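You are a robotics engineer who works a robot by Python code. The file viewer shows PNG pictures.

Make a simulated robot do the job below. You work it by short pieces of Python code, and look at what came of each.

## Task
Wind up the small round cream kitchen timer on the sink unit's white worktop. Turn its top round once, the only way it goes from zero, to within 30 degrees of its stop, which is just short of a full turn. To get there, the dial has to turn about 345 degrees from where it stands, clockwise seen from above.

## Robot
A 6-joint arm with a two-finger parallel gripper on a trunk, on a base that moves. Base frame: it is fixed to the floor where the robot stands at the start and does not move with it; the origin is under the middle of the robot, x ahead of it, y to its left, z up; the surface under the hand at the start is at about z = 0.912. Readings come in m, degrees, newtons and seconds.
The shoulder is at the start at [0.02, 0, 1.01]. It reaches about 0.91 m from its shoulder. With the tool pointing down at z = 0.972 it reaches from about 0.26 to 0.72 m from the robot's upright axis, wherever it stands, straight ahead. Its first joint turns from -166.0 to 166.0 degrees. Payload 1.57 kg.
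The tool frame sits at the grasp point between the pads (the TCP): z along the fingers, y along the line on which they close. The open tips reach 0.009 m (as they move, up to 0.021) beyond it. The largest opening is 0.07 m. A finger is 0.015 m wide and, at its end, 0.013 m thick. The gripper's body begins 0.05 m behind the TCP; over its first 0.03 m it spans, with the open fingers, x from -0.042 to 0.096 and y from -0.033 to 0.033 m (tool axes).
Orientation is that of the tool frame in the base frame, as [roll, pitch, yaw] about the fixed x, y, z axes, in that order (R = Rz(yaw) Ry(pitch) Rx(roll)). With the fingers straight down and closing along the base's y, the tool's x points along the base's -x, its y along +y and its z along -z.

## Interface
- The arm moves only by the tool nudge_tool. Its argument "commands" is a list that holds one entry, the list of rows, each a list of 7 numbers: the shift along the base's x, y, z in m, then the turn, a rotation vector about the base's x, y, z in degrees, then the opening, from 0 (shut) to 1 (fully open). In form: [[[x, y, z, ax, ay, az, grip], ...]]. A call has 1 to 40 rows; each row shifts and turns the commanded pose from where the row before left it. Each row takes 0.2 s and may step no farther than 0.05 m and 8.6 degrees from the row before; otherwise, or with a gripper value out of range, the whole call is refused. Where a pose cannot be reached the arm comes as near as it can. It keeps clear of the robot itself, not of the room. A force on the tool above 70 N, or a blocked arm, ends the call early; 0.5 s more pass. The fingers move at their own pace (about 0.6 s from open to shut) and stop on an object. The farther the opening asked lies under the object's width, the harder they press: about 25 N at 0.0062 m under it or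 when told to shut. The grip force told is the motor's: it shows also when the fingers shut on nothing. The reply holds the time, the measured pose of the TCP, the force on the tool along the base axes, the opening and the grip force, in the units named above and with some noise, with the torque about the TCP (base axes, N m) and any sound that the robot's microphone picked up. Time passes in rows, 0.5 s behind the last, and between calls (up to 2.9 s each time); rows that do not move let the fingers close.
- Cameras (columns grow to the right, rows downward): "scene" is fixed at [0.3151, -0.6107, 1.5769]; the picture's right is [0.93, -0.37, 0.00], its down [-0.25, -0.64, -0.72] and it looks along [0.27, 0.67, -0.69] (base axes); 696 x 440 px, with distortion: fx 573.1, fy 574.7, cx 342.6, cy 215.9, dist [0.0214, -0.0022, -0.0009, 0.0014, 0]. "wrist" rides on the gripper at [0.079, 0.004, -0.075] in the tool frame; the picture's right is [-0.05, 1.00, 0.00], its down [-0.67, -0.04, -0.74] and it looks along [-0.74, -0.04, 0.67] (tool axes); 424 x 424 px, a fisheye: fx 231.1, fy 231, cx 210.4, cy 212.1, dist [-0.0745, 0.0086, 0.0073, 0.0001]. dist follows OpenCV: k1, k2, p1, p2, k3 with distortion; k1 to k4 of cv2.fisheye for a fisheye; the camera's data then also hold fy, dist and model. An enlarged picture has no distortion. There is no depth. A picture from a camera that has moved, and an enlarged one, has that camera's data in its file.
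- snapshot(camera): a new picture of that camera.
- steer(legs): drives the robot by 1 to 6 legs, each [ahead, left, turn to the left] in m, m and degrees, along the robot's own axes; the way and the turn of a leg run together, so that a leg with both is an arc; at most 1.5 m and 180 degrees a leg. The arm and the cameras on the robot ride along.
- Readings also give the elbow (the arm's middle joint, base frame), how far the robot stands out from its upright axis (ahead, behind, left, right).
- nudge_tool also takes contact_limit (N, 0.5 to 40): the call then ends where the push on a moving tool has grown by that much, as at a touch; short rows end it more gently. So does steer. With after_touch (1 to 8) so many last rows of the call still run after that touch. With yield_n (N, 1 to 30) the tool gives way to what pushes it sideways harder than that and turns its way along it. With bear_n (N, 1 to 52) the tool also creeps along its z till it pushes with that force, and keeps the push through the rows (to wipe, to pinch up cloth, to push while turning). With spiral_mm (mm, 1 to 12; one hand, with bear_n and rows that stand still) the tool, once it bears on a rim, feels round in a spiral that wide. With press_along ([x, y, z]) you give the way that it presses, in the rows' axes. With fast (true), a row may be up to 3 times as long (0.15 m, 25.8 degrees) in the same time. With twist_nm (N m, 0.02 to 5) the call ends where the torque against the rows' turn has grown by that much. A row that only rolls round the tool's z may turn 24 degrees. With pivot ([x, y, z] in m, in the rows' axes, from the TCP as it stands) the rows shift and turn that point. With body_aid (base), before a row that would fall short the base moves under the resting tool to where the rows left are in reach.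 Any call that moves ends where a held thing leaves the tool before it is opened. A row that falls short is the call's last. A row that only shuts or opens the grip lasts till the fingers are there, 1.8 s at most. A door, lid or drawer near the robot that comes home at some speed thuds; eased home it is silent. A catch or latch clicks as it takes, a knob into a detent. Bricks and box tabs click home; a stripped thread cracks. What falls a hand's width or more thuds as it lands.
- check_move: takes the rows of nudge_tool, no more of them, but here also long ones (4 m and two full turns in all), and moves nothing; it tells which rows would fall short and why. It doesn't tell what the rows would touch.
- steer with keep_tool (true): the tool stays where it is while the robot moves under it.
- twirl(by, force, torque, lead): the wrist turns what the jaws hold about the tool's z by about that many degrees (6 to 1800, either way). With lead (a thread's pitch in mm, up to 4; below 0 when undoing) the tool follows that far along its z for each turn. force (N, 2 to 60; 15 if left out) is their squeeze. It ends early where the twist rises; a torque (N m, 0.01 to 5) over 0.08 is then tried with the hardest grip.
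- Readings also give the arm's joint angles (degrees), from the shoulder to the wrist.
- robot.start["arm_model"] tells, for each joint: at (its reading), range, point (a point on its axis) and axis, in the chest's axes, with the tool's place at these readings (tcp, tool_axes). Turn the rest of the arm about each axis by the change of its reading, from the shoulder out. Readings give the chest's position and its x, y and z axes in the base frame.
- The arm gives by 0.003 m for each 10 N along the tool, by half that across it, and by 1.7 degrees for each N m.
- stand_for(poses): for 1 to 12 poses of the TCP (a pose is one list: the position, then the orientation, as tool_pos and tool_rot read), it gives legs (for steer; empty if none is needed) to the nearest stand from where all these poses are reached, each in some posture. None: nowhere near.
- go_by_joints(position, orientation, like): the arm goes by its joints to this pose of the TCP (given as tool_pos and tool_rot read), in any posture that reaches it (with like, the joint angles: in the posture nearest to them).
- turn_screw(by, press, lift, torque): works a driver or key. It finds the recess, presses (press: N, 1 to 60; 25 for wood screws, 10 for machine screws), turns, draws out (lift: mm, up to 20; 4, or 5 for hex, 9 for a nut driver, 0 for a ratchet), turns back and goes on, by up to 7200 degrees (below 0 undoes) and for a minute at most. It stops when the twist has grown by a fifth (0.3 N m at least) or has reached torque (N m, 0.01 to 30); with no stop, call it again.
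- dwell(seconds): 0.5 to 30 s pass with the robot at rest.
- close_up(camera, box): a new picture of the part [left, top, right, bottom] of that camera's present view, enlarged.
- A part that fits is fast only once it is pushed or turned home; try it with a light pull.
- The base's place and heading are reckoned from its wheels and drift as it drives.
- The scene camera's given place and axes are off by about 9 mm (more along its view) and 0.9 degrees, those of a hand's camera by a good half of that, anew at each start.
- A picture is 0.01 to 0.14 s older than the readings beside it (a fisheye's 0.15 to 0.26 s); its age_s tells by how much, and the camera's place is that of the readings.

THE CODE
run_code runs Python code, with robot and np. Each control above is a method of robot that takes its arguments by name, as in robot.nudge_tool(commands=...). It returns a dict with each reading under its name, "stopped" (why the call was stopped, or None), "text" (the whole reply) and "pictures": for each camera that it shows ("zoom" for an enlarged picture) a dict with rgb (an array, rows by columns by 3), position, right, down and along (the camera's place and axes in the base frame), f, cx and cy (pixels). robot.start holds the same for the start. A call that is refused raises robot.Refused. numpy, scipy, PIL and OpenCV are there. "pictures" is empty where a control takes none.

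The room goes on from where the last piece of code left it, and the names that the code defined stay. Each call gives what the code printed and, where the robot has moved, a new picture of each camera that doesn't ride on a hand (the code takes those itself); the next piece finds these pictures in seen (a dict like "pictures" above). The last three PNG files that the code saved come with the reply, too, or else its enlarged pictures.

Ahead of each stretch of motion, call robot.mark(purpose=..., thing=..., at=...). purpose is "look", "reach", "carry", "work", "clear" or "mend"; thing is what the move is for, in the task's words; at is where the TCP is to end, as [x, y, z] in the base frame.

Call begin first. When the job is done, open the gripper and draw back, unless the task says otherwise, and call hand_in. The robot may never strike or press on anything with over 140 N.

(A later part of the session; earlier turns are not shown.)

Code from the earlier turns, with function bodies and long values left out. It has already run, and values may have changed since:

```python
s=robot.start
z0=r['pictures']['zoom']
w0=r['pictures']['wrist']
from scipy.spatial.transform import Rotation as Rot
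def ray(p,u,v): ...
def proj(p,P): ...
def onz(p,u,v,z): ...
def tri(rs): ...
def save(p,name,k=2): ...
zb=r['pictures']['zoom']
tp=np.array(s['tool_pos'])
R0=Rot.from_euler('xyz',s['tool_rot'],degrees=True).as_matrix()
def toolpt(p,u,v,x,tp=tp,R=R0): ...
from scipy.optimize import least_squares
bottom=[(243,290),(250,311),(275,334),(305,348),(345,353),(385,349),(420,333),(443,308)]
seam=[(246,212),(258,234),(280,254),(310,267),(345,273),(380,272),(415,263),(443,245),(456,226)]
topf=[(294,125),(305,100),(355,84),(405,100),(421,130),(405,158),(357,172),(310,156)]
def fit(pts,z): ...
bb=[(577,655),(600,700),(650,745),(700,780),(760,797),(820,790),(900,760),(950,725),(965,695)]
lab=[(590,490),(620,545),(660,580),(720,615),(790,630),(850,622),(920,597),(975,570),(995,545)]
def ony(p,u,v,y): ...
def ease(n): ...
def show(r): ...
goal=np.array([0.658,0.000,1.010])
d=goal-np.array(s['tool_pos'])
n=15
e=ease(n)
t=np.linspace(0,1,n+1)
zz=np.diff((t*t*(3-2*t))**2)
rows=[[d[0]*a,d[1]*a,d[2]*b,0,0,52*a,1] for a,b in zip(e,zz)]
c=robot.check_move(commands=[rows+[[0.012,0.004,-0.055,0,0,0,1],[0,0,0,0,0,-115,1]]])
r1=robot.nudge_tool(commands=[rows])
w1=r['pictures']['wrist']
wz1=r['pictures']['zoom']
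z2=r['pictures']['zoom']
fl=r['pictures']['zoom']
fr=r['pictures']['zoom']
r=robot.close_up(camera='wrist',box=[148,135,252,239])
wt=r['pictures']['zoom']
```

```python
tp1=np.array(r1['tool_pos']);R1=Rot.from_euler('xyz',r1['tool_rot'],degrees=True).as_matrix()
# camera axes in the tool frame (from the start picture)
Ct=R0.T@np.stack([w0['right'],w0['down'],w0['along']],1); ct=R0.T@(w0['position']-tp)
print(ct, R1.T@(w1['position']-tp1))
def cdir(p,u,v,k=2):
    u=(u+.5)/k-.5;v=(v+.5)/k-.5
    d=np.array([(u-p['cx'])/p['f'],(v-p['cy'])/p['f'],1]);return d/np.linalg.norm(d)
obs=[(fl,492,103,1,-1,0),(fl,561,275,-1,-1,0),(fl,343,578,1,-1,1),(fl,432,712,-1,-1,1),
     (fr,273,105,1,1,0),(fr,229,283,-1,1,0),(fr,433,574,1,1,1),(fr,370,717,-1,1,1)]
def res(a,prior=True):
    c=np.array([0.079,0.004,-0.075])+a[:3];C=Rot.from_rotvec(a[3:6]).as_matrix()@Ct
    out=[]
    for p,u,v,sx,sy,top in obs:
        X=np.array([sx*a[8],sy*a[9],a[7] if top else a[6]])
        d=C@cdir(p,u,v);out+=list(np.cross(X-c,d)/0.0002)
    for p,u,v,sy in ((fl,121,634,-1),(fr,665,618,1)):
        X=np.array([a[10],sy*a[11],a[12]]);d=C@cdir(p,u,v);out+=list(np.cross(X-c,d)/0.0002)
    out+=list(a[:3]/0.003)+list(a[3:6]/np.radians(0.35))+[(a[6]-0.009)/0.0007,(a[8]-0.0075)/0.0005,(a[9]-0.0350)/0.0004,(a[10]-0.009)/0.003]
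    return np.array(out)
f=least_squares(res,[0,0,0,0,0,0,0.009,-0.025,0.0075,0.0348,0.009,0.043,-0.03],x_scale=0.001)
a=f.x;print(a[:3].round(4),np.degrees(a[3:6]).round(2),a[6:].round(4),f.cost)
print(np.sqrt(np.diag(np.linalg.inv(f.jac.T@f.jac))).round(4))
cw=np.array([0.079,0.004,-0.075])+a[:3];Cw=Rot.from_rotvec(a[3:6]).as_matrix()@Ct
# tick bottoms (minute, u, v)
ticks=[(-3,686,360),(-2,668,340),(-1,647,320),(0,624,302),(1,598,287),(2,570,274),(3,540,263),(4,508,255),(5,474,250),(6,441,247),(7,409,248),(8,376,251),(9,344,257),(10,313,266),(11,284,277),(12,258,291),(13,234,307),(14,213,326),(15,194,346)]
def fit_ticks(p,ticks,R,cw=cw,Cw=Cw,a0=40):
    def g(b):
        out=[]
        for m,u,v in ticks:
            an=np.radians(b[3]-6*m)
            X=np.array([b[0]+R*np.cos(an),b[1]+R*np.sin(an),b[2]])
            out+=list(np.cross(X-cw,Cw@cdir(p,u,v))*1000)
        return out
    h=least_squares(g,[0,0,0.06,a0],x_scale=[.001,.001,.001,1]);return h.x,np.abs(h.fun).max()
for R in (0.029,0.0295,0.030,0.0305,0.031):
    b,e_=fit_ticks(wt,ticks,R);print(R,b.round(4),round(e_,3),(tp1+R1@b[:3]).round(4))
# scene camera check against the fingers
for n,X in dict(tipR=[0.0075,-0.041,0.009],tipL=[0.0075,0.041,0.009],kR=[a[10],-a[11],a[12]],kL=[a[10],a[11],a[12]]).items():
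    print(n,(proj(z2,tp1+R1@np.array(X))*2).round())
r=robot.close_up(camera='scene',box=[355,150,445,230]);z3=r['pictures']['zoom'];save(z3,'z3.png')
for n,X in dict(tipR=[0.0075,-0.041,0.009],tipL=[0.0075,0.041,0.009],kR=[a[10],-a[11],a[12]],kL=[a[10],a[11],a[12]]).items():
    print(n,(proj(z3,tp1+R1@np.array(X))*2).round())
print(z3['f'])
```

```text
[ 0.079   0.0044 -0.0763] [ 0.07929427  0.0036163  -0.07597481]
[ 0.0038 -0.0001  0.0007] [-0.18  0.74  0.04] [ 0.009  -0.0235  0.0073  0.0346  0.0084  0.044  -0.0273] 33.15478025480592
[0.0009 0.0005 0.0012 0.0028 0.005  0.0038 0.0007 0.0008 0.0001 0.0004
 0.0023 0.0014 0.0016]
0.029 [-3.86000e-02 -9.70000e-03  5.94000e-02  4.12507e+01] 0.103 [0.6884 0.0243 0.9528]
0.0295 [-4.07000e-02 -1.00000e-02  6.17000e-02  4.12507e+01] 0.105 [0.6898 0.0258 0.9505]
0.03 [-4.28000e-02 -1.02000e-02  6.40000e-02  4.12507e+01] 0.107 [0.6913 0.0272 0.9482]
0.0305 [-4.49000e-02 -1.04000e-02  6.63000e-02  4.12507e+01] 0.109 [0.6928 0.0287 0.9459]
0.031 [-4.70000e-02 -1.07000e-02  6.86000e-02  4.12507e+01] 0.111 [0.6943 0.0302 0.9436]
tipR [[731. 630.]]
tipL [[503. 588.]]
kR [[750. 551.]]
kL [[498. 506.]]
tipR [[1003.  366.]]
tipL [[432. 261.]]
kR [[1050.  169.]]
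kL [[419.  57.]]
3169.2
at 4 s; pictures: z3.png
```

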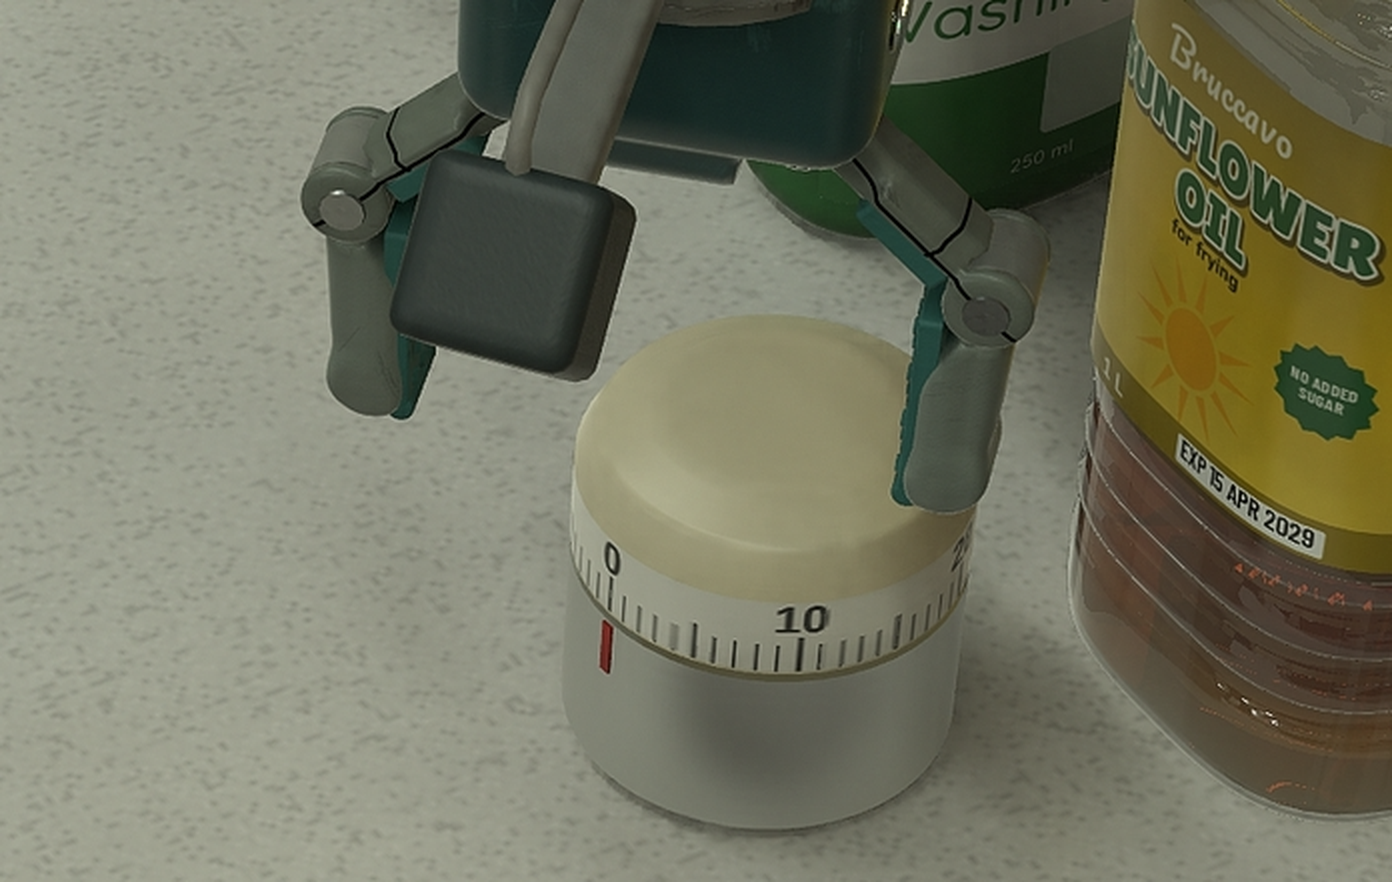

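```python
r=robot.close_up(camera='scene',box=[380,178,432,228]);z4=r['pictures']['zoom'];save(z4,'z4.png',3)
print(z4['f'],z4['cx'],z4['cy'],z4['rgb'].shape)
print(f.fun.round(1))
sticks=[(0,610,611),(5,693,658),(10,800,671),(15,896,647),(1,623,622),(2,638,633),(3,654,643),(4,673,651),(6,713,664),(7,734,668),(8,756,671),(9,778,672),(11,820,669),(12,841,665),(13,860,661),(14,879,654),(16,912,638),(17,926,628)]
sf=[(343,210,'k',1),(987,317,'k',-1),(409,419,'t',1),(893,504,'t',-1)]
Cs0=np.stack([z3['right'],z3['down'],z3['along']],1);cs0=np.array(z3['position'])
def joint(a):
    c=np.array([0.079,0.004,-0.0755])+a[:3];C=Rot.from_rotvec(a[3:6]).as_matrix()@Ct
    out=[]
    for p,u,v,sx,sy,top in obs:
        X=np.array([sx*(a[13] if top else a[8]),sy*(a[14] if top else a[9]),a[7] if top else a[6]])
        out+=list(np.cross(X-c,C@cdir(p,u,v))/0.0002)
    for p,u,v,sy in ((fl,121,634,-1),(fr,665,618,1)):
        X=np.array([a[10],sy*a[11],a[12]]);out+=list(np.cross(X-c,C@cdir(p,u,v))/0.00015)
    out+=list(a[:3]/0.003)+list(a[3:6]/np.radians(0.4))+[(a[6]-0.009)/0.0007,(a[13]-0.0075)/0.001,(a[9]-0.0350)/0.0005,(a[14]-a[9])/0.0004,(a[10]-0.009)/0.003]
    cs=cs0+a[15:18];Cs=Rot.from_rotvec(a[18:21]).as_matrix()@Cs0
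    out+=list(a[15:18]/0.007)+list(a[18:21]/np.radians(0.7))
    T=a[21:24];R=a[24];an0=a[25]
    def tk(m):
        an=an0+np.radians(6*m);return T+R*np.array([np.cos(an),np.sin(an),0])
    for m,u,v in ticks: out+=list(np.cross(R1.T@(tk(m)-tp1)-c,C@cdir(wt,u,v))/0.0002)
    for m,u,v in sticks: out+=list(np.cross(tk(m)-cs,Cs@cdir(z3,u,v))/0.0003)
    for u,v,k,sy in sf:
        X=np.array([a[10],sy*a[11],a[12]]) if k=='k' else np.array([a[8],sy*a[9],a[6]])
        out+=list(np.cross(tp1+R1@X-cs,Cs@cdir(z3,u,v))/(0.0002 if k=='k' else 0.0005))
    # silhouettes of the band
    def sil(o,d):
        n=np.cross(d,[0,0,1]);n/=np.linalg.norm(n);return abs((T-o)@n)-R
    for u,v in ((571,520),(971,575)): out.append(sil(cs,Cs@cdir(z3,u,v))/0.002)
    for u,v in ((245.5,190),(461.5,195)): out.append(sil(cs,Cs@cdir(z0,u,v,1))/0.0003)
    for u,v in ((153,450),(726,480)): out.append(sil(tp1+R1@c,R1@C@cdir(wt,u,v))/0.0003)
    return np.array(out)
x0=[0,0,0,0,0,0,0.009,-0.025,0.0075,0.0348,0.009,0.043,-0.03,0.0075,0.0348,0,0,0,0,0,0,0.69,0.027,0.947,0.03,np.radians(190)]
fj=least_squares(joint,x0,x_scale=0.001);aj=fj.x;sd=np.sqrt(np.diag(np.linalg.inv(fj.jac.T@fj.jac)))
np.set_printoptions(suppress=True,linewidth=150)
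print(fj.cost);print('wrist',aj[:3].round(4),np.degrees(aj[3:6]).round(2));print('finger',aj[6:15].round(4));print('scene',aj[15:18].round(4),np.degrees(aj[18:21]).round(2))
print('timer',aj[21:25].round(4),np.degrees(aj[25]),sd[21:25].round(4));print(fj.fun[-6:].round(1))
```

```text
5067.6 -212.0 333.8 (441, 696, 3)
[-0.7  0.7 -0.4 -1.5 -1.7 -2.5  1.4 -1.6  0.8  0.3  2.4  2.3  1.2  0.9
  0.8  1.7 -1.7  2.5 -1.3 -1.5 -1.1 -0.7  2.  -2.4 -0.1  0.1 -0.1 -0.1
 -0.1 -0.1  1.3 -0.   0.2 -0.5  2.1  0.1 -0.1 -0.5 -0.9 -0.2]
16.068556135665016
wrist [0.0061 0.     0.0014] [-0.14 -0.04  0.01]
finger [ 0.009  -0.0234  0.0079  0.0347  0.0084  0.0449 -0.0271  0.0069  0.0356]
scene [0.0106 0.0059 0.0105] [ 0.72  0.46 -0.71]
timer [0.6927 0.0288 0.9469 0.0306] 190.91939442620432 [0.0008 0.0009 0.0013 0.0003]
[-0.1  0.1 -0.3  0.5 -0.2 -0.1]
at 4 s; pictures: none, as the robot has not moved
```

```python
cw=np.array([0.079,0.004,-0.0755])+aj[:3];Cw=Rot.from_rotvec(aj[3:6]).as_matrix()@Ct
cs=cs0+aj[15:18];Cs=Rot.from_rotvec(aj[18:21]).as_matrix()@Cs0
T=aj[21:24].copy();RT=aj[24]
def S(p):
    q=dict(p);q.update(position=cs,right=Cs[:,0],down=Cs[:,1],along=Cs[:,2]);return q
def W(p,r):
    t=np.array(r['tool_pos']);R=Rot.from_euler('xyz',r['tool_rot'],degrees=True).as_matrix();C=R@Cw
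    q=dict(p);q.update(position=t+R@cw,right=C[:,0],down=C[:,1],along=C[:,2]);return q
def ring(p,pts,k=2):
    h=least_squares(lambda b:[(np.hypot(*(onz(p,u/k,v/k,b[0])[:2]-T[:2]))-b[1])*1000 for u,v in pts],[0.95,0.03]);return h.x.round(4),np.abs(h.fun).max().round(2)
Wt=W(wt,r1)
print('seam',ring(Wt,[(190,340),(250,285),(330,250),(430,239),(540,256),(620,292),(680,347)]))
print('band top',ring(Wt,[(150,490),(200,425),(280,367),(420,338),(560,365),(650,425),(715,505)]))
print('shoulder',ring(Wt,[(170,560),(230,490),(320,440),(420,424),(530,440),(620,490),(690,570)]))
print('bottom',ring(S(z0),bottom,1),'seam',ring(S(z0),seam,1),'top',ring(S(z0),topf,1))
print([(onz(S(zb),u/2,v/2,0.916)[:2]-T[:2]).round(3).tolist() for u,v in bb])
print([(onz(S(zb),u/2,v/2,0.957)[:2]-T[:2]).round(3).tolist() for u,v in lab])
Wz=W(wz1,r1)
# label features seen by both cameras
for n,(a_,b_) in {'1L':((601,490),(208,408)),'2029':((745,608),(15,332))}.items():
    X,e_=tri([ray(S(zb),a_[0]/2,a_[1]/2),ray(Wz,b_[0]/2,b_[1]/2)]);print(n,(X-T).round(4),np.round(e_,4))
print([(onz(Wz,u/2,v/2,0.914)[:2]-T[:2]).round(3).tolist() for u,v in [(30,200),(75,182),(130,193),(190,223),(235,255),(255,280)]])
```

```text
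seam (array([0.9458, 0.0307]), np.float64(0.28))
band top (array([0.96  , 0.0296]), np.float64(0.87))
shoulder (array([0.9681, 0.0265]), np.float64(0.59))
bottom (array([0.9135, 0.0301]), np.float64(0.71)) seam (array([0.9454, 0.0308]), np.float64(0.44)) top (array([0.973 , 0.0185]), np.float64(0.89))
[[0.054, -0.005], [0.051, -0.02], [0.054, -0.037], [0.059, -0.051], [0.068, -0.061], [0.081, -0.064], [0.102, -0.063], [0.119, -0.057], [0.127, -0.05]]
[[0.057, 0.004], [0.054, -0.015], [0.056, -0.029], [0.062, -0.044], [0.074, -0.054], [0.087, -0.056], [0.105, -0.055], [0.121, -0.052], [0.129, -0.047]]
1L [ 0.0496 -0.0114  0.0243] [0.0001 0.0001]
2029 [ 0.0595 -0.0558  0.0235] [0.0003 0.0003]
[[0.08, -0.062], [0.065, -0.057], [0.057, -0.045], [0.053, -0.028], [0.053, -0.012], [0.057, -0.002]]
at 4 s; pictures: none, as the robot has not moved
```

```python
goal=np.array([0.6920,0.0280,0.9620]);d=goal-tp1
n=9;t=np.linspace(0,1,n+1)
sm=lambda t:np.clip(t,0,1)**2*(3-2*np.clip(t,0,1))
h=sm(t/0.6);v=sm(t)**1.3
print(np.c_[h,tp1[2]+d[2]*v].round(3))
rows=[[d[0]*a_,d[1]*a_,d[2]*b_,0,0,0,1] for a_,b_ in zip(np.diff(h),np.diff(v))]
robot.mark(purpose='reach',thing='kitchen timer',at=goal.tolist())
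r2=robot.nudge_tool(commands=[rows]);show(r2)
r=robot.close_up(camera='wrist',box=[110,140,310,340]);wz2=r['pictures']['zoom'];save(wz2,'wz2.png')
print(wz2['position'])
r=robot.close_up(camera='scene',box=[365,140,465,230]);z5=r['pictures']['zoom'];save(z5,'z5.png')
```

```text
[[0.    1.012]
 [0.09  1.012]
 [0.31  1.009]
 [0.583 1.004]
 [0.833 0.996]
 [0.984 0.987]
 [1.    0.978]
 [1.    0.97 ]
 [1.    0.964]
 [1.    0.962]]
{'clock': 6.4, 'tool_pos': [0.6932, 0.0281, 0.9618], 'tool_rot': [-179.8, -0.1, -128.1], 'contact_force': [0.3, 1.0, 0.3], 'ft_torque': [0.02, 0.0, -0.01], 'grip_width': 0.0696, 'gripper_force': 0.1, 'joint angles': [-2.4, 53.1, 0.0, 49.7, -0.2, 76.9, -49.5], 'stopped': None}
[ 0.6393 -0.0309  1.0369]
at 6 s; pictures: scene, wz2.png, z5.png
```

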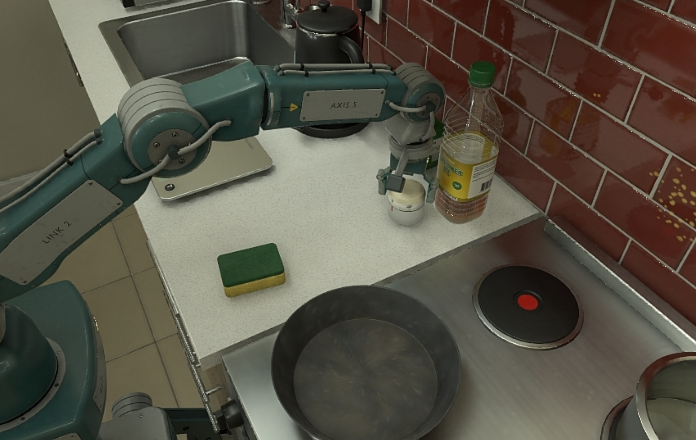

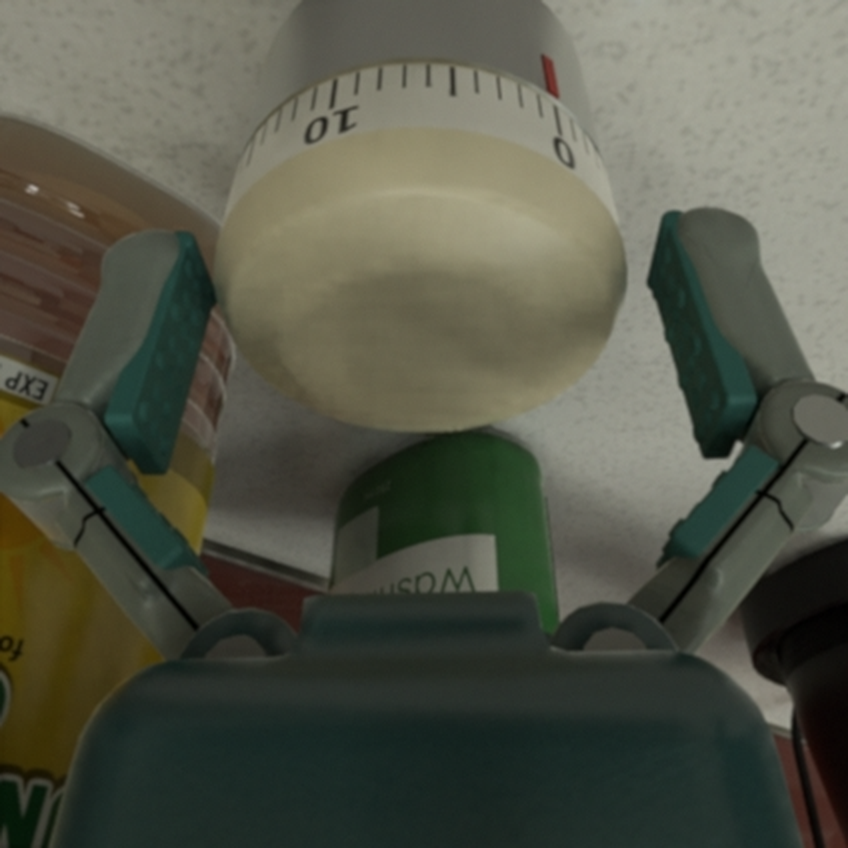

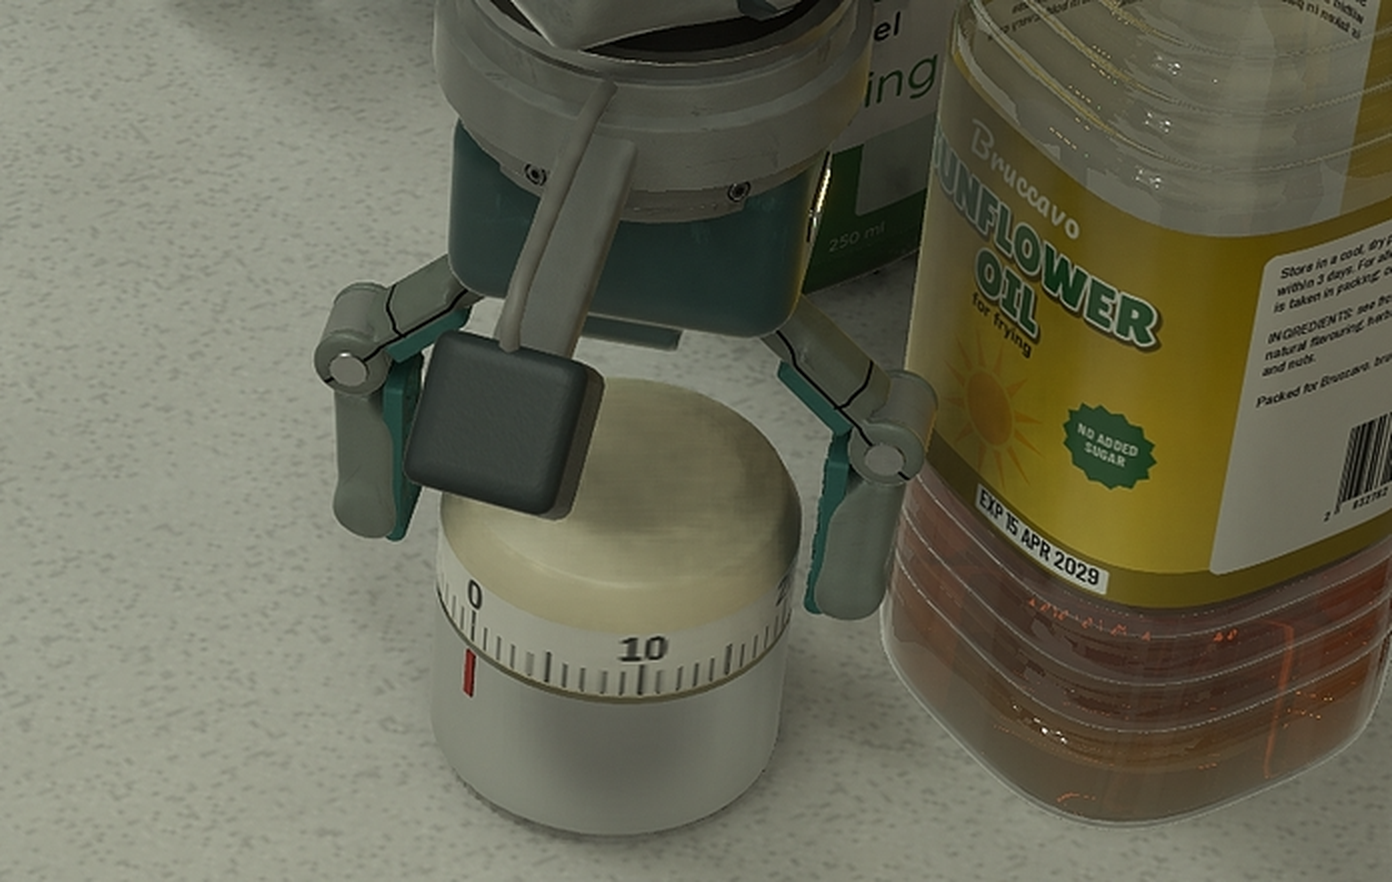

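```python
ticks2=[(-2,586,136),(-1,571,119),(0,555,106),(1,537,94),(2,518,84),(3,497,76),(4,475,70),(5,452,66),(6,428,64),(7,405,64),(8,381,67),(9,358,72),(10,335,79),(11,314,88),(12,295,99),(13,278,112),(14,262,127),(15,250,143)]
for R in (0.030,0.0303,0.0306,0.031):
    b1,_=fit_ticks(wt,ticks,R,cw,Cw);b,e_=fit_ticks(wz2,ticks2,R,cw,Cw);print(R,b.round(4),round(e_,3),(R1@(b1[:3]-b[:3])).round(4),np.linalg.norm(b1[:3]-b[:3]).round(4))
print(d,np.linalg.norm(d),np.array(r2['tool_pos'])-tp1,wz2['position']-wz1['position'])
P=np.array([robot.snapshot(camera='wrist')['pictures']['wrist']['position'] for i in range(6)]);print(P)
```

```text
0.03 [ 0.0006 -0.001   0.0138 40.797 ] 0.573 [ 0.0338  0.028  -0.049 ] 0.0658
0.0303 [-0.0002 -0.001   0.0147 40.797 ] 0.579 [ 0.0342  0.0283 -0.0495] 0.0664
0.0306 [-0.0011 -0.0011  0.0156 40.797 ] 0.585 [ 0.0345  0.0285 -0.05  ] 0.0671
0.031 [-0.0022 -0.0012  0.0168 40.797 ] 0.592 [ 0.0349  0.0289 -0.0506] 0.068
[ 0.0352  0.0279 -0.0503] 0.06743545061760908 [ 0.0364  0.028  -0.0505] [ 0.0344  0.0289 -0.0515]
[[ 0.6393 -0.0309  1.0369]
 [ 0.6393 -0.0309  1.0369]
 [ 0.6393 -0.0309  1.0369]
 [ 0.6393 -0.0309  1.0369]
 [ 0.6393 -0.0309  1.0369]
 [ 0.6393 -0.0309  1.0369]]
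at 6 s; pictures: none, as the robot has not moved
```

```python
G=0.74
robot.mark(purpose='reach',thing='kitchen timer',at=[0.6933,0.0281,0.962])
r3=robot.nudge_tool(commands=[[[0.0013,0.0001,0,0,0,0,0.93],[0,0,0,0,0,0,G]]]);show(r3)
r=robot.close_up(camera='wrist',box=[110,140,310,340]);wz3=r['pictures']['zoom'];save(wz3,'wz3.png')
r=robot.close_up(camera='scene',box=[365,155,450,230]);z6=r['pictures']['zoom'];save(z6,'z6.png')
```

```text
{'clock': 7.1, 'tool_pos': [0.6935, 0.0289, 0.9632], 'tool_rot': [-179.8, -0.1, -128.1], 'contact_force': [0.8, -0.7, 1.3], 'ft_torque': [-0.02, 0.04, 0.02], 'grip_width': 0.0616, 'gripper_force': 22.7, 'joint angles': [-2.4, 53.5, 0.0, 48.8, -0.2, 77.5, -49.5], 'stopped': None}
at 7 s; pictures: scene, wz3.png, z6.png
```

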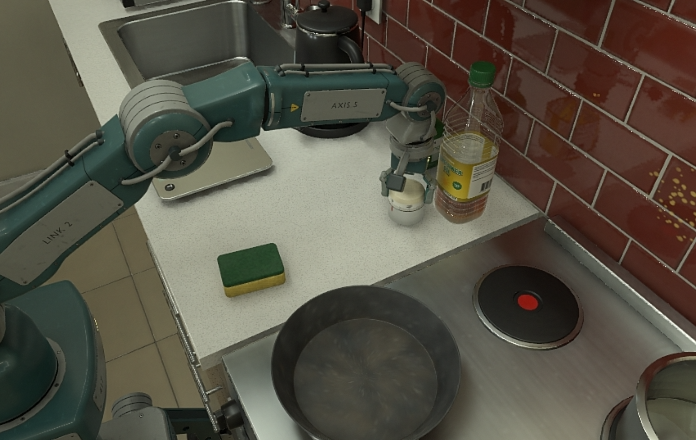

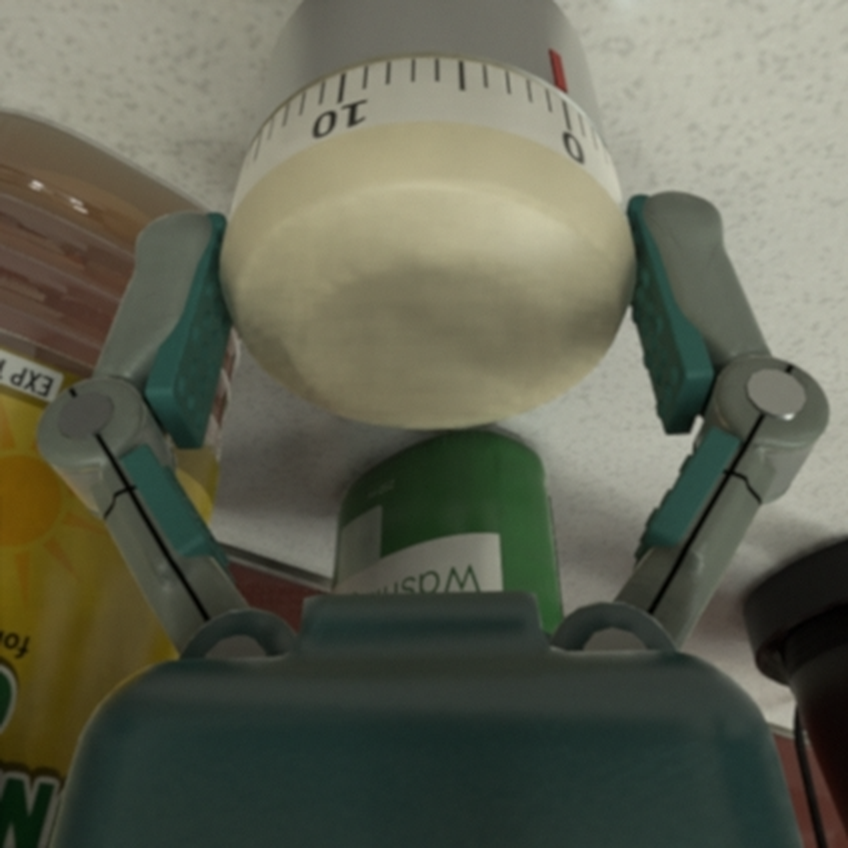

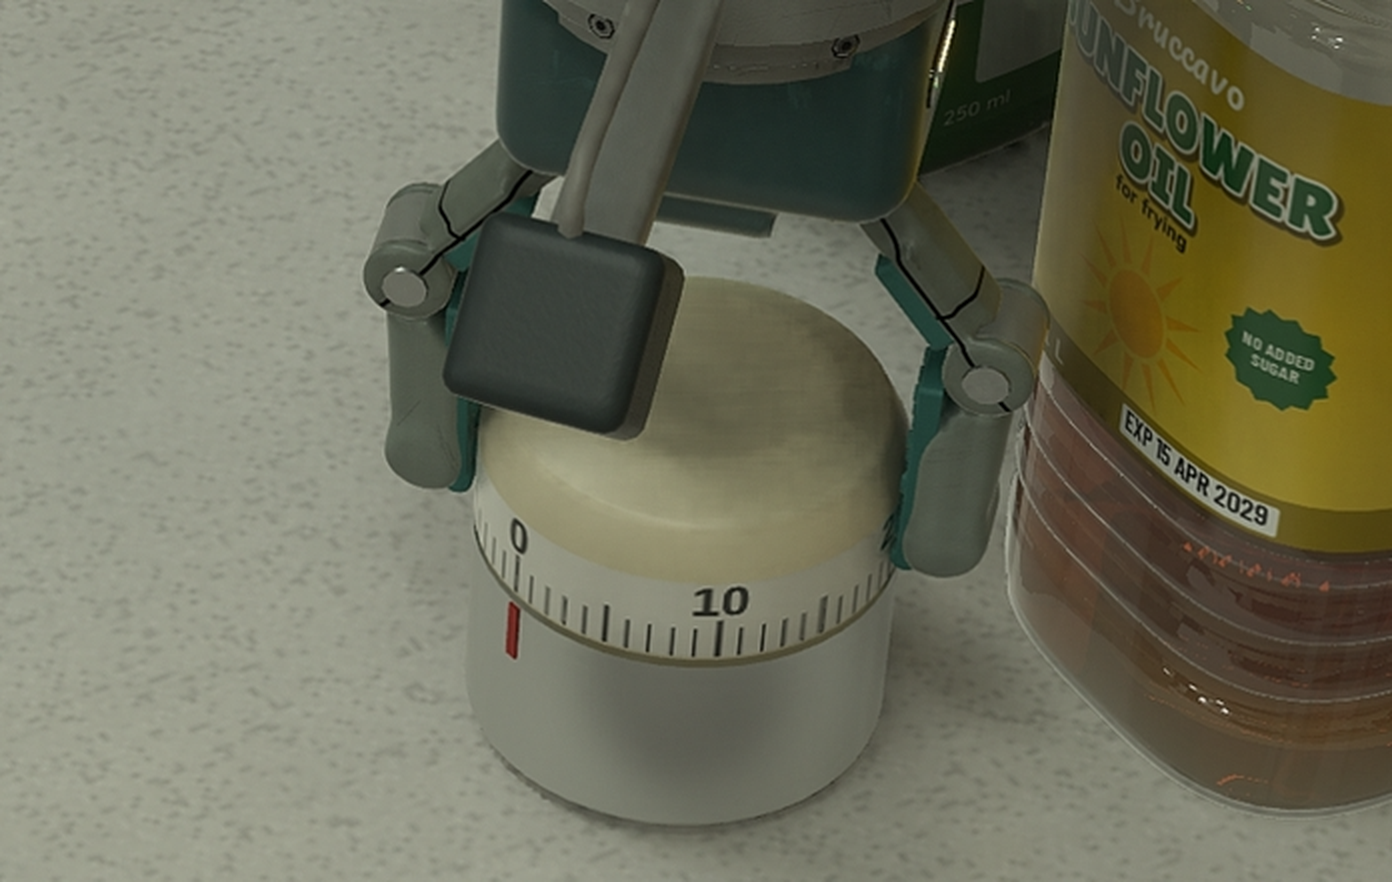

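```python
robot.mark(purpose='work',thing='kitchen timer',at=[0.6933,0.0285,0.962])
rows=[[0,0,0,0,0,0,G]]*2+[[0,0,0,0,0,-a_,G] for a_ in (4,7,7,7)]
r4=robot.nudge_tool(commands=[rows],bear_n=10,twist_nm=0.4);print(r4['text'])
def look(tag):
    w=robot.close_up(camera='wrist',box=[100,115,320,335])['pictures']['zoom'];save(w,'w%s.png'%tag)
    z=robot.close_up(camera='scene',box=[360,125,480,232])['pictures']['zoom'];save(z,'s%s.png'%tag)
    return w,z
L4=look('4')
```

```text
clock: 8.7
tool_pos: [0.6932, 0.0293, 0.9632]
tool_rot: [-179.7, 0.1, -152.9]
contact_force: [-0.9, 0.1, 10.3]
ft_torque: [0.11, 0.05, 0.02]
grip_width: 0.0616
gripper_force: 22.8
joint angles: [-2.4, 53.4, 0.0, 49.0, -0.1, 77.2, -24.6]
elbow: [0.3327, 0.0117, 1.1953]
joints allow a turn about the tool's z of: [190.0, -140.0]
robot x, y, heading: [-0.0006, 0.0029, 0.1]
stands out: [0.737, 0.325, 0.294, 0.285]
chest position: [0.0006, 0.0008, 1.0088]
chest axes: [[1.0, 0.0, -0.0012], [0.0, 1.0, -0.0007], [0.0012, 0.0007, 1.0]]
at 9 s; pictures: scene, w4.png, s4.png
```

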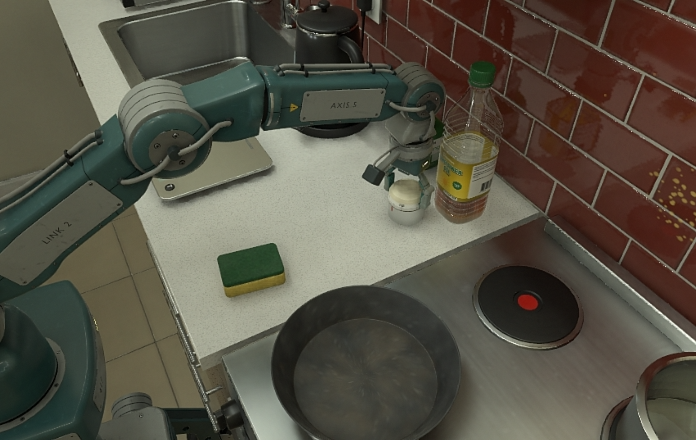

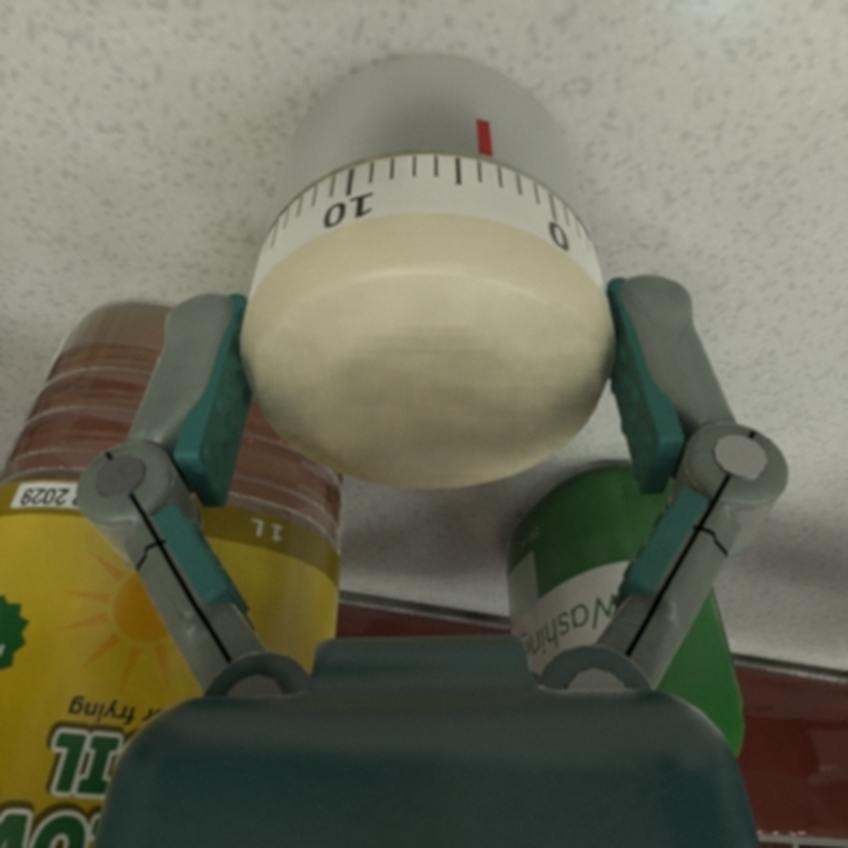

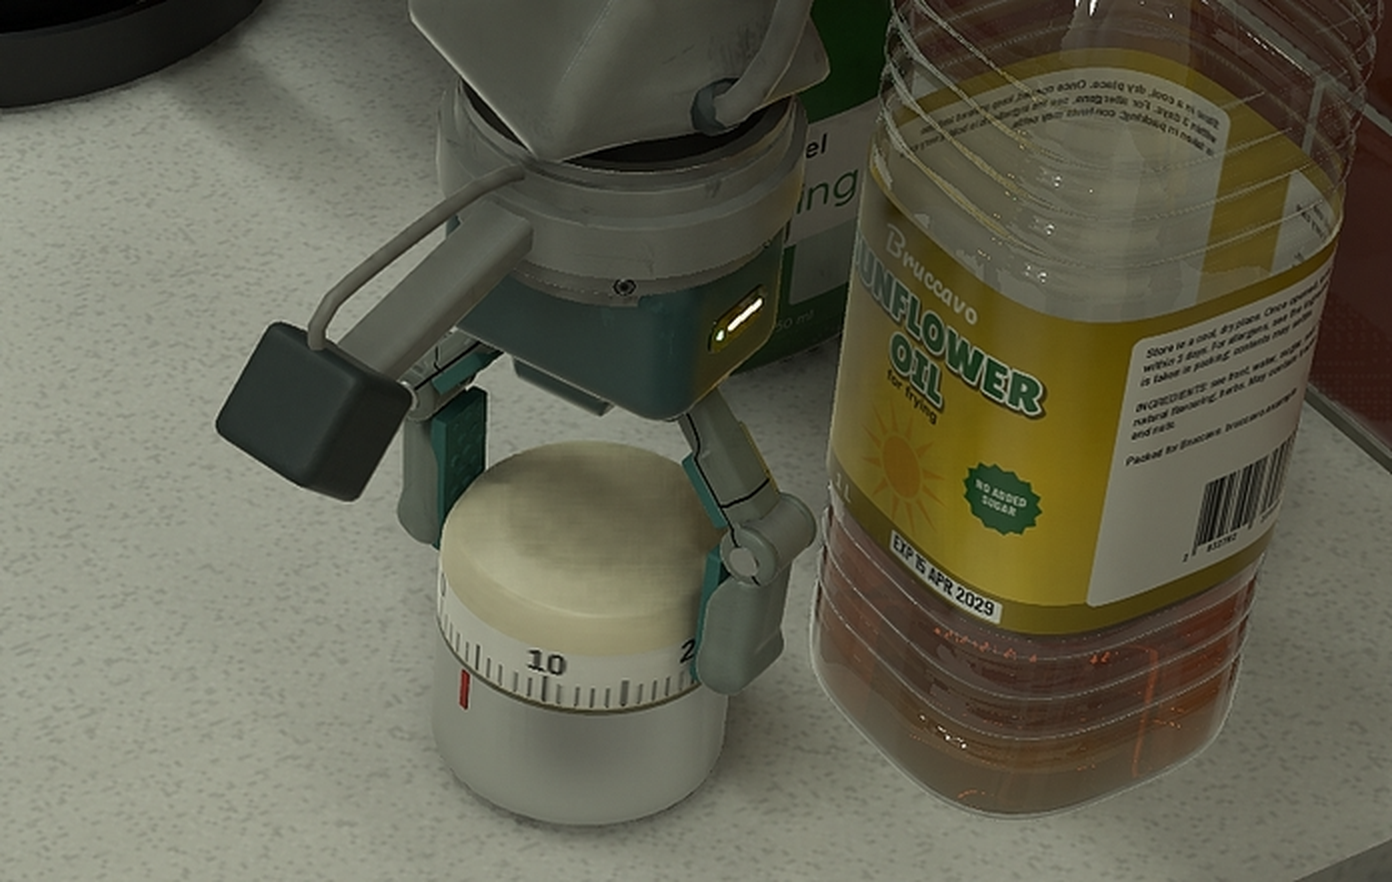

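```python
rows=[[0,0,0,0,0,-a_,G] for a_ in (6,10,12,12,12,12,12,10,6)]
r5=robot.nudge_tool(commands=[rows],bear_n=10,twist_nm=0.4);print(r5['text'])
L5=look('5')
def redpos(p):
    a=p['rgb'].astype(int);m=(a[...,0]>80)&(a[...,0]>2.2*a[...,1])&(a[...,0]>2.2*a[...,2])
    c=proj(S(p),T)[0];yy,xx=np.nonzero(m);k=np.hypot(xx-c[0],yy-c[1])<0.036*p['f']/0.97
    return onz(S(p),xx[k].mean(),yy[k].mean(),0.938).round(4) if k.any() else None
print([redpos(p) for p in (z0,z6,L4[1],L5[1])])
```

```text
clock: 11.1
tool_pos: [0.6929, 0.0298, 0.9627]
tool_rot: [-179.9, 0.1, 115.1]
contact_force: [1.7, 1.0, 9.9]
ft_torque: [0.0, 0.1, 0.03]
grip_width: 0.0616
gripper_force: 23.6
joint angles: [-2.4, 53.9, 0.0, 48.2, -0.1, 77.9, 67.4]
elbow: [0.334, 0.0162, 1.1931]
joints allow a turn about the tool's z of: [100.0, -240.0]
robot x, y, heading: [-0.0006, 0.0029, 0.1]
stands out: [0.74, 0.325, 0.295, 0.285]
chest position: [0.0009, 0.0011, 1.0088]
chest axes: [[1.0, -0.0001, -0.0014], [0.0001, 1.0, -0.0012], [0.0014, 0.0012, 1.0]]
[array([0.6634, 0.0249, 0.938 ]), array([0.6633, 0.0246, 0.938 ]), array([0.6637, 0.0254, 0.938 ]), array([0.6616, 0.0219, 0.938 ])]
at 11 s; pictures: scene, w5.png, s5.png
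```

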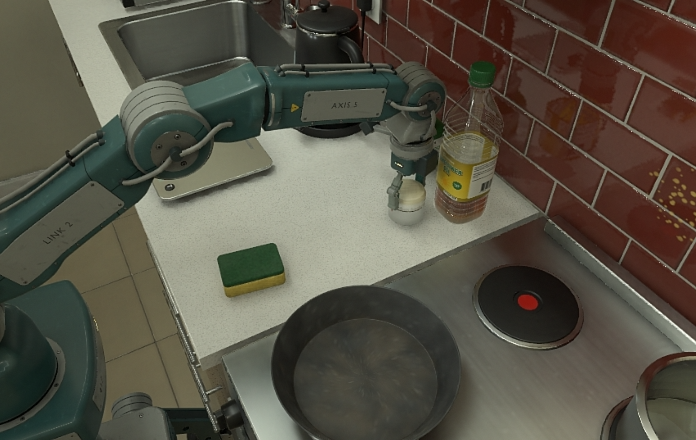

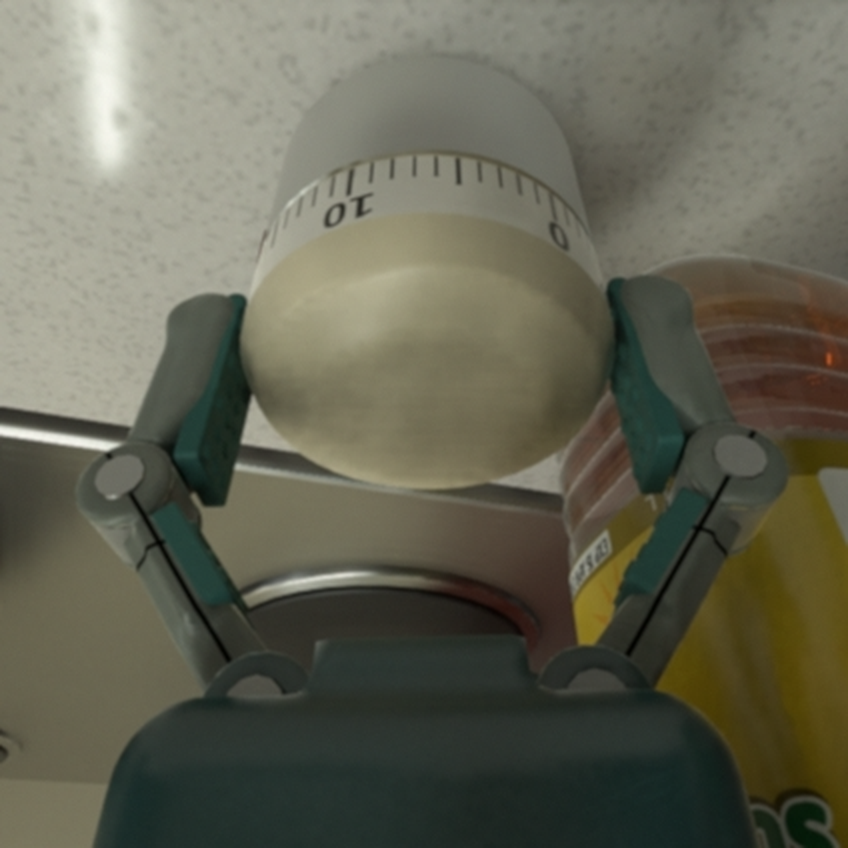

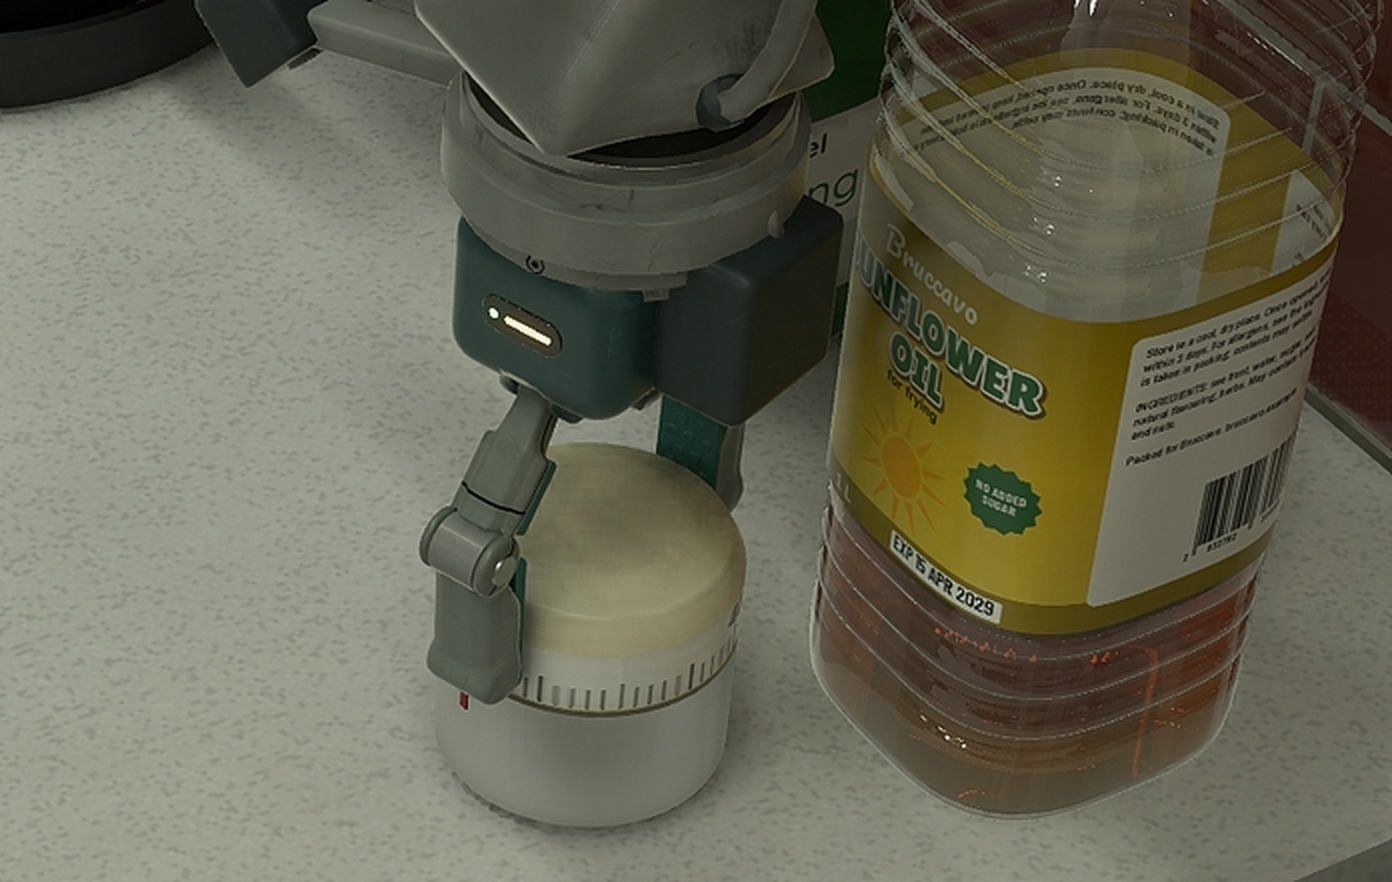

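```python
robot.mark(purpose='reach',thing='kitchen timer',at=[0.6933,0.029,0.963])
back=(10,20,23,23,21,14,6)
def backrows(dz): return [[0,0,0,0,0,0,1]]+[[0,0,dz*a_/sum(back),0,0,a_,1] if False else [0,0,0,0,0,a_,1] for a_ in back]
rows=[[0,0,0.002,0,0,0,G],[0,0,0,0,0,0,1]]+[[0,0,0,0,0,a_,1] for a_ in back]
r6=robot.nudge_tool(commands=[rows]);print(r6['text'])
L6=look('6');print(redpos(L6[1]),L6[0]['position'],wz3['position'])
```

```text
clock: 13.5
tool_pos: [0.6944, 0.0277, 0.9601]
tool_rot: [179.9, 0.1, -127.7]
contact_force: [0.1, 0.2, 0.0]
ft_torque: [0.02, 0.02, 0.01]
grip_width: 0.0698
gripper_force: 0.0
joint angles: [-2.2, 53.9, 0.0, 48.5, 0.2, 77.6, -50.1]
elbow: [0.3355, 0.0106, 1.194]
joints allow a turn about the tool's z of: [220.0, -120.0]
robot x, y, heading: [-0.0006, 0.0029, 0.1]
stands out: [0.739, 0.324, 0.294, 0.285]
chest position: [0.0016, 0.0006, 1.0083]
chest axes: [[1.0, 0.0, -0.0019], [0.0, 1.0, -0.0008], [0.0019, 0.0008, 1.0]]
[0.6627 0.0242 0.938 ] [ 0.6428 -0.0313  1.0353] [ 0.6412 -0.031   1.0383]
at 13 s; pictures: scene, w6.png, s6.png
```

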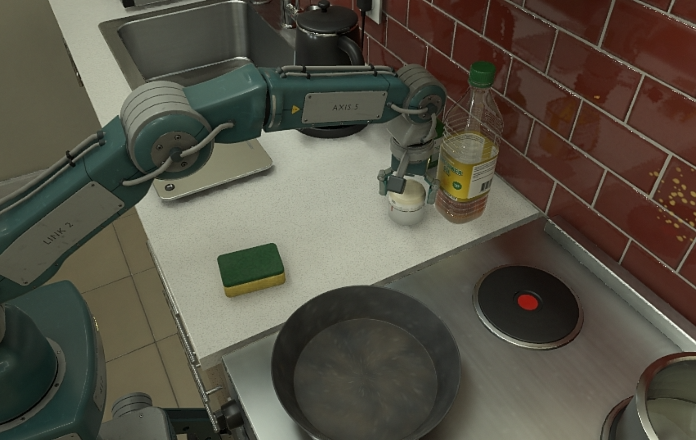

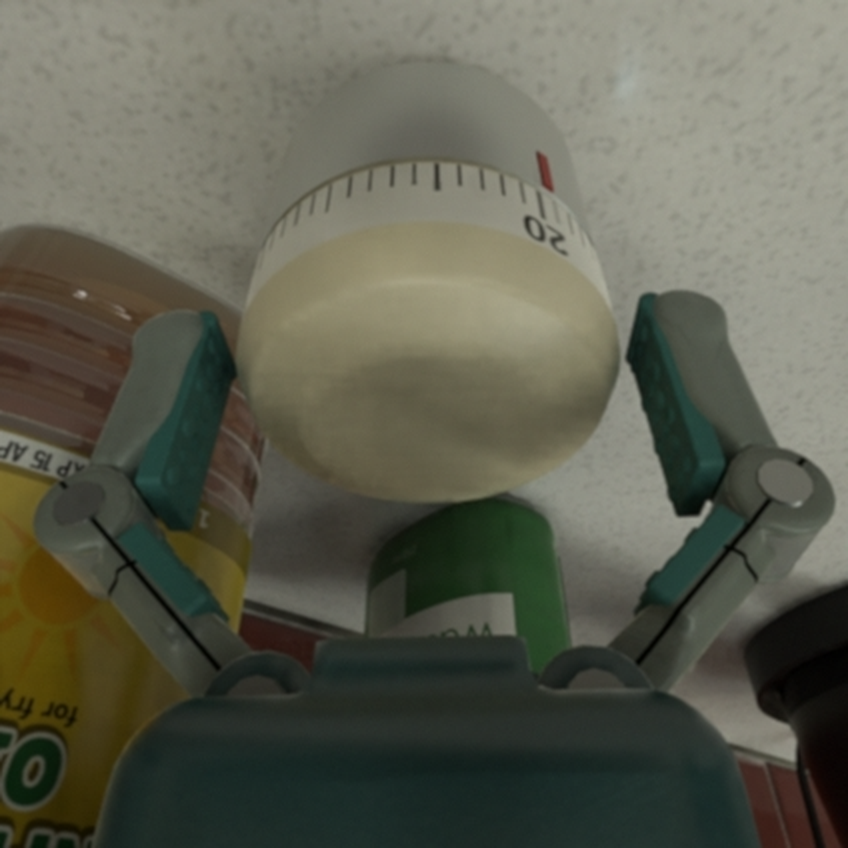

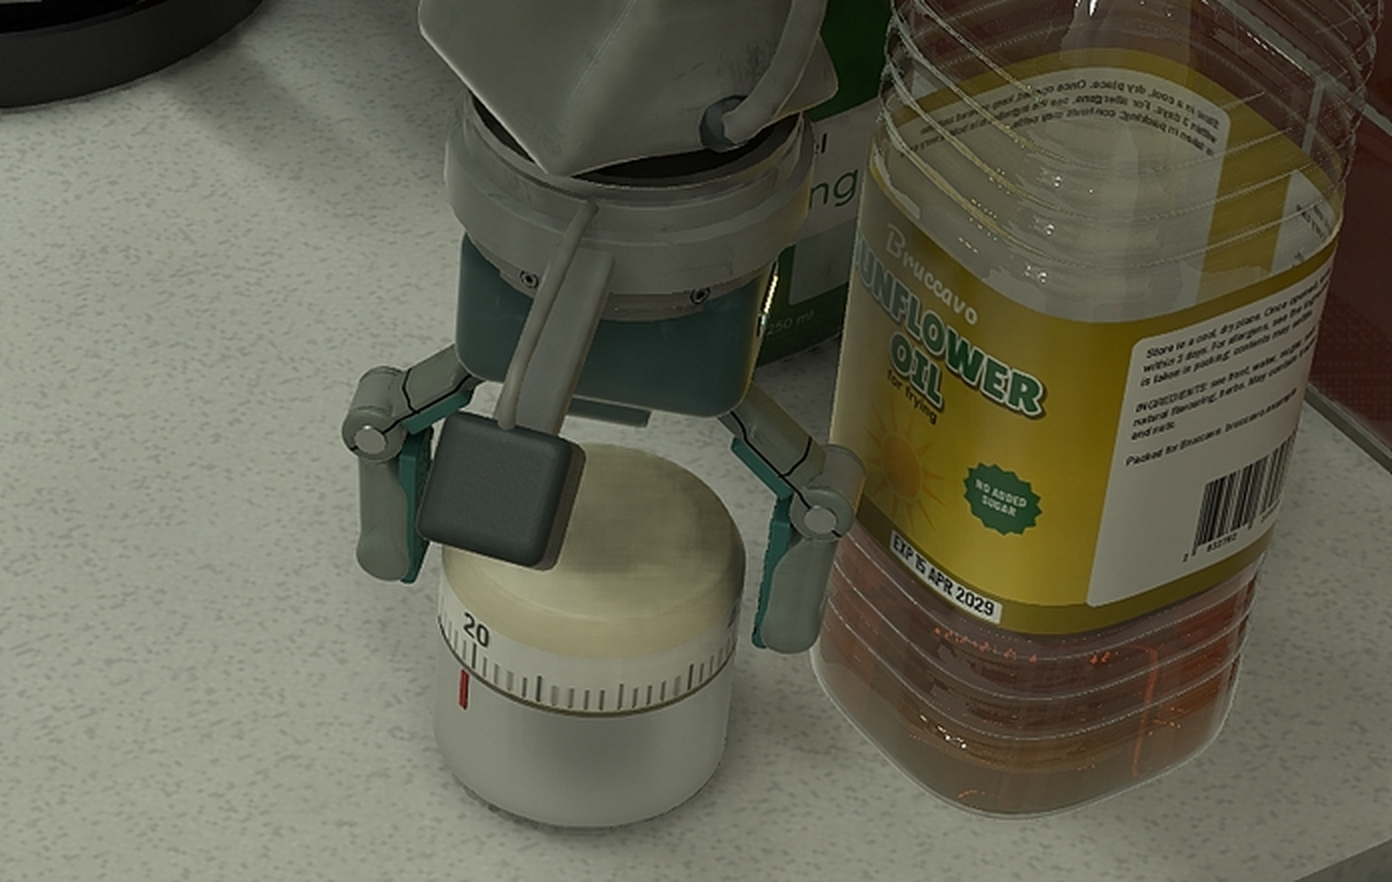

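```python
robot.mark(purpose='reach',thing='kitchen timer',at=[0.6935,0.0285,0.962])
r7=robot.nudge_tool(commands=[[[-0.0005,0.0005,0.002,0,0,0,0.93],[0,0,0,0,0,0,G]]]);show(r7)
assert 0.059<r7['grip_width']<0.064 and r7['tool_pos'][2]>0.9605
robot.mark(purpose='work',thing='kitchen timer',at=[0.6935,0.0285,0.962])
rows=[[0,0,0,0,0,0,G]]*2+[[0,0,0,0,0,-a_,G] for a_ in (5,10,12,12,12,12,12,12,12,10,6)]
r8=robot.nudge_tool(commands=[rows],bear_n=10,twist_nm=0.4);print(r8['text'])
L8=look('8')
```

```text
{'clock': 14.1, 'tool_pos': [0.6927, 0.0291, 0.9632], 'tool_rot': [-180.0, 0.0, -128.0], 'contact_force': [0.4, -0.2, 0.4], 'ft_torque': [0.01, -0.03, 0.01], 'grip_width': 0.0616, 'gripper_force': 23.4, 'joint angles': [-2.4, 53.6, 0.0, 48.7, 0.0, 77.6, -49.6], 'stopped': None}
clock: 17.1
tool_pos: [0.6928, 0.0293, 0.9629]
tool_rot: [179.9, 0.3, 117.2]
contact_force: [-0.1, 0.1, 10.8]
ft_torque: [0.0, 0.09, 0.04]
grip_width: 0.0616
gripper_force: 23.0
joint angles: [-2.4, 53.6, 0.0, 48.7, -0.2, 77.4, 65.2]
elbow: [0.3348, 0.0153, 1.1935]
joints allow a turn about the tool's z of: [100.0, -230.0]
robot x, y, heading: [-0.0006, 0.0029, 0.1]
stands out: [0.739, 0.325, 0.294, 0.285]
chest position: [0.0006, -0.0005, 1.0082]
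chest axes: [[1.0, 0.0, -0.0012], [0.0, 1.0, -0.0007], [0.0012, 0.0007, 1.0]]
at 17 s; pictures: scene, w8.png, s8.png
```

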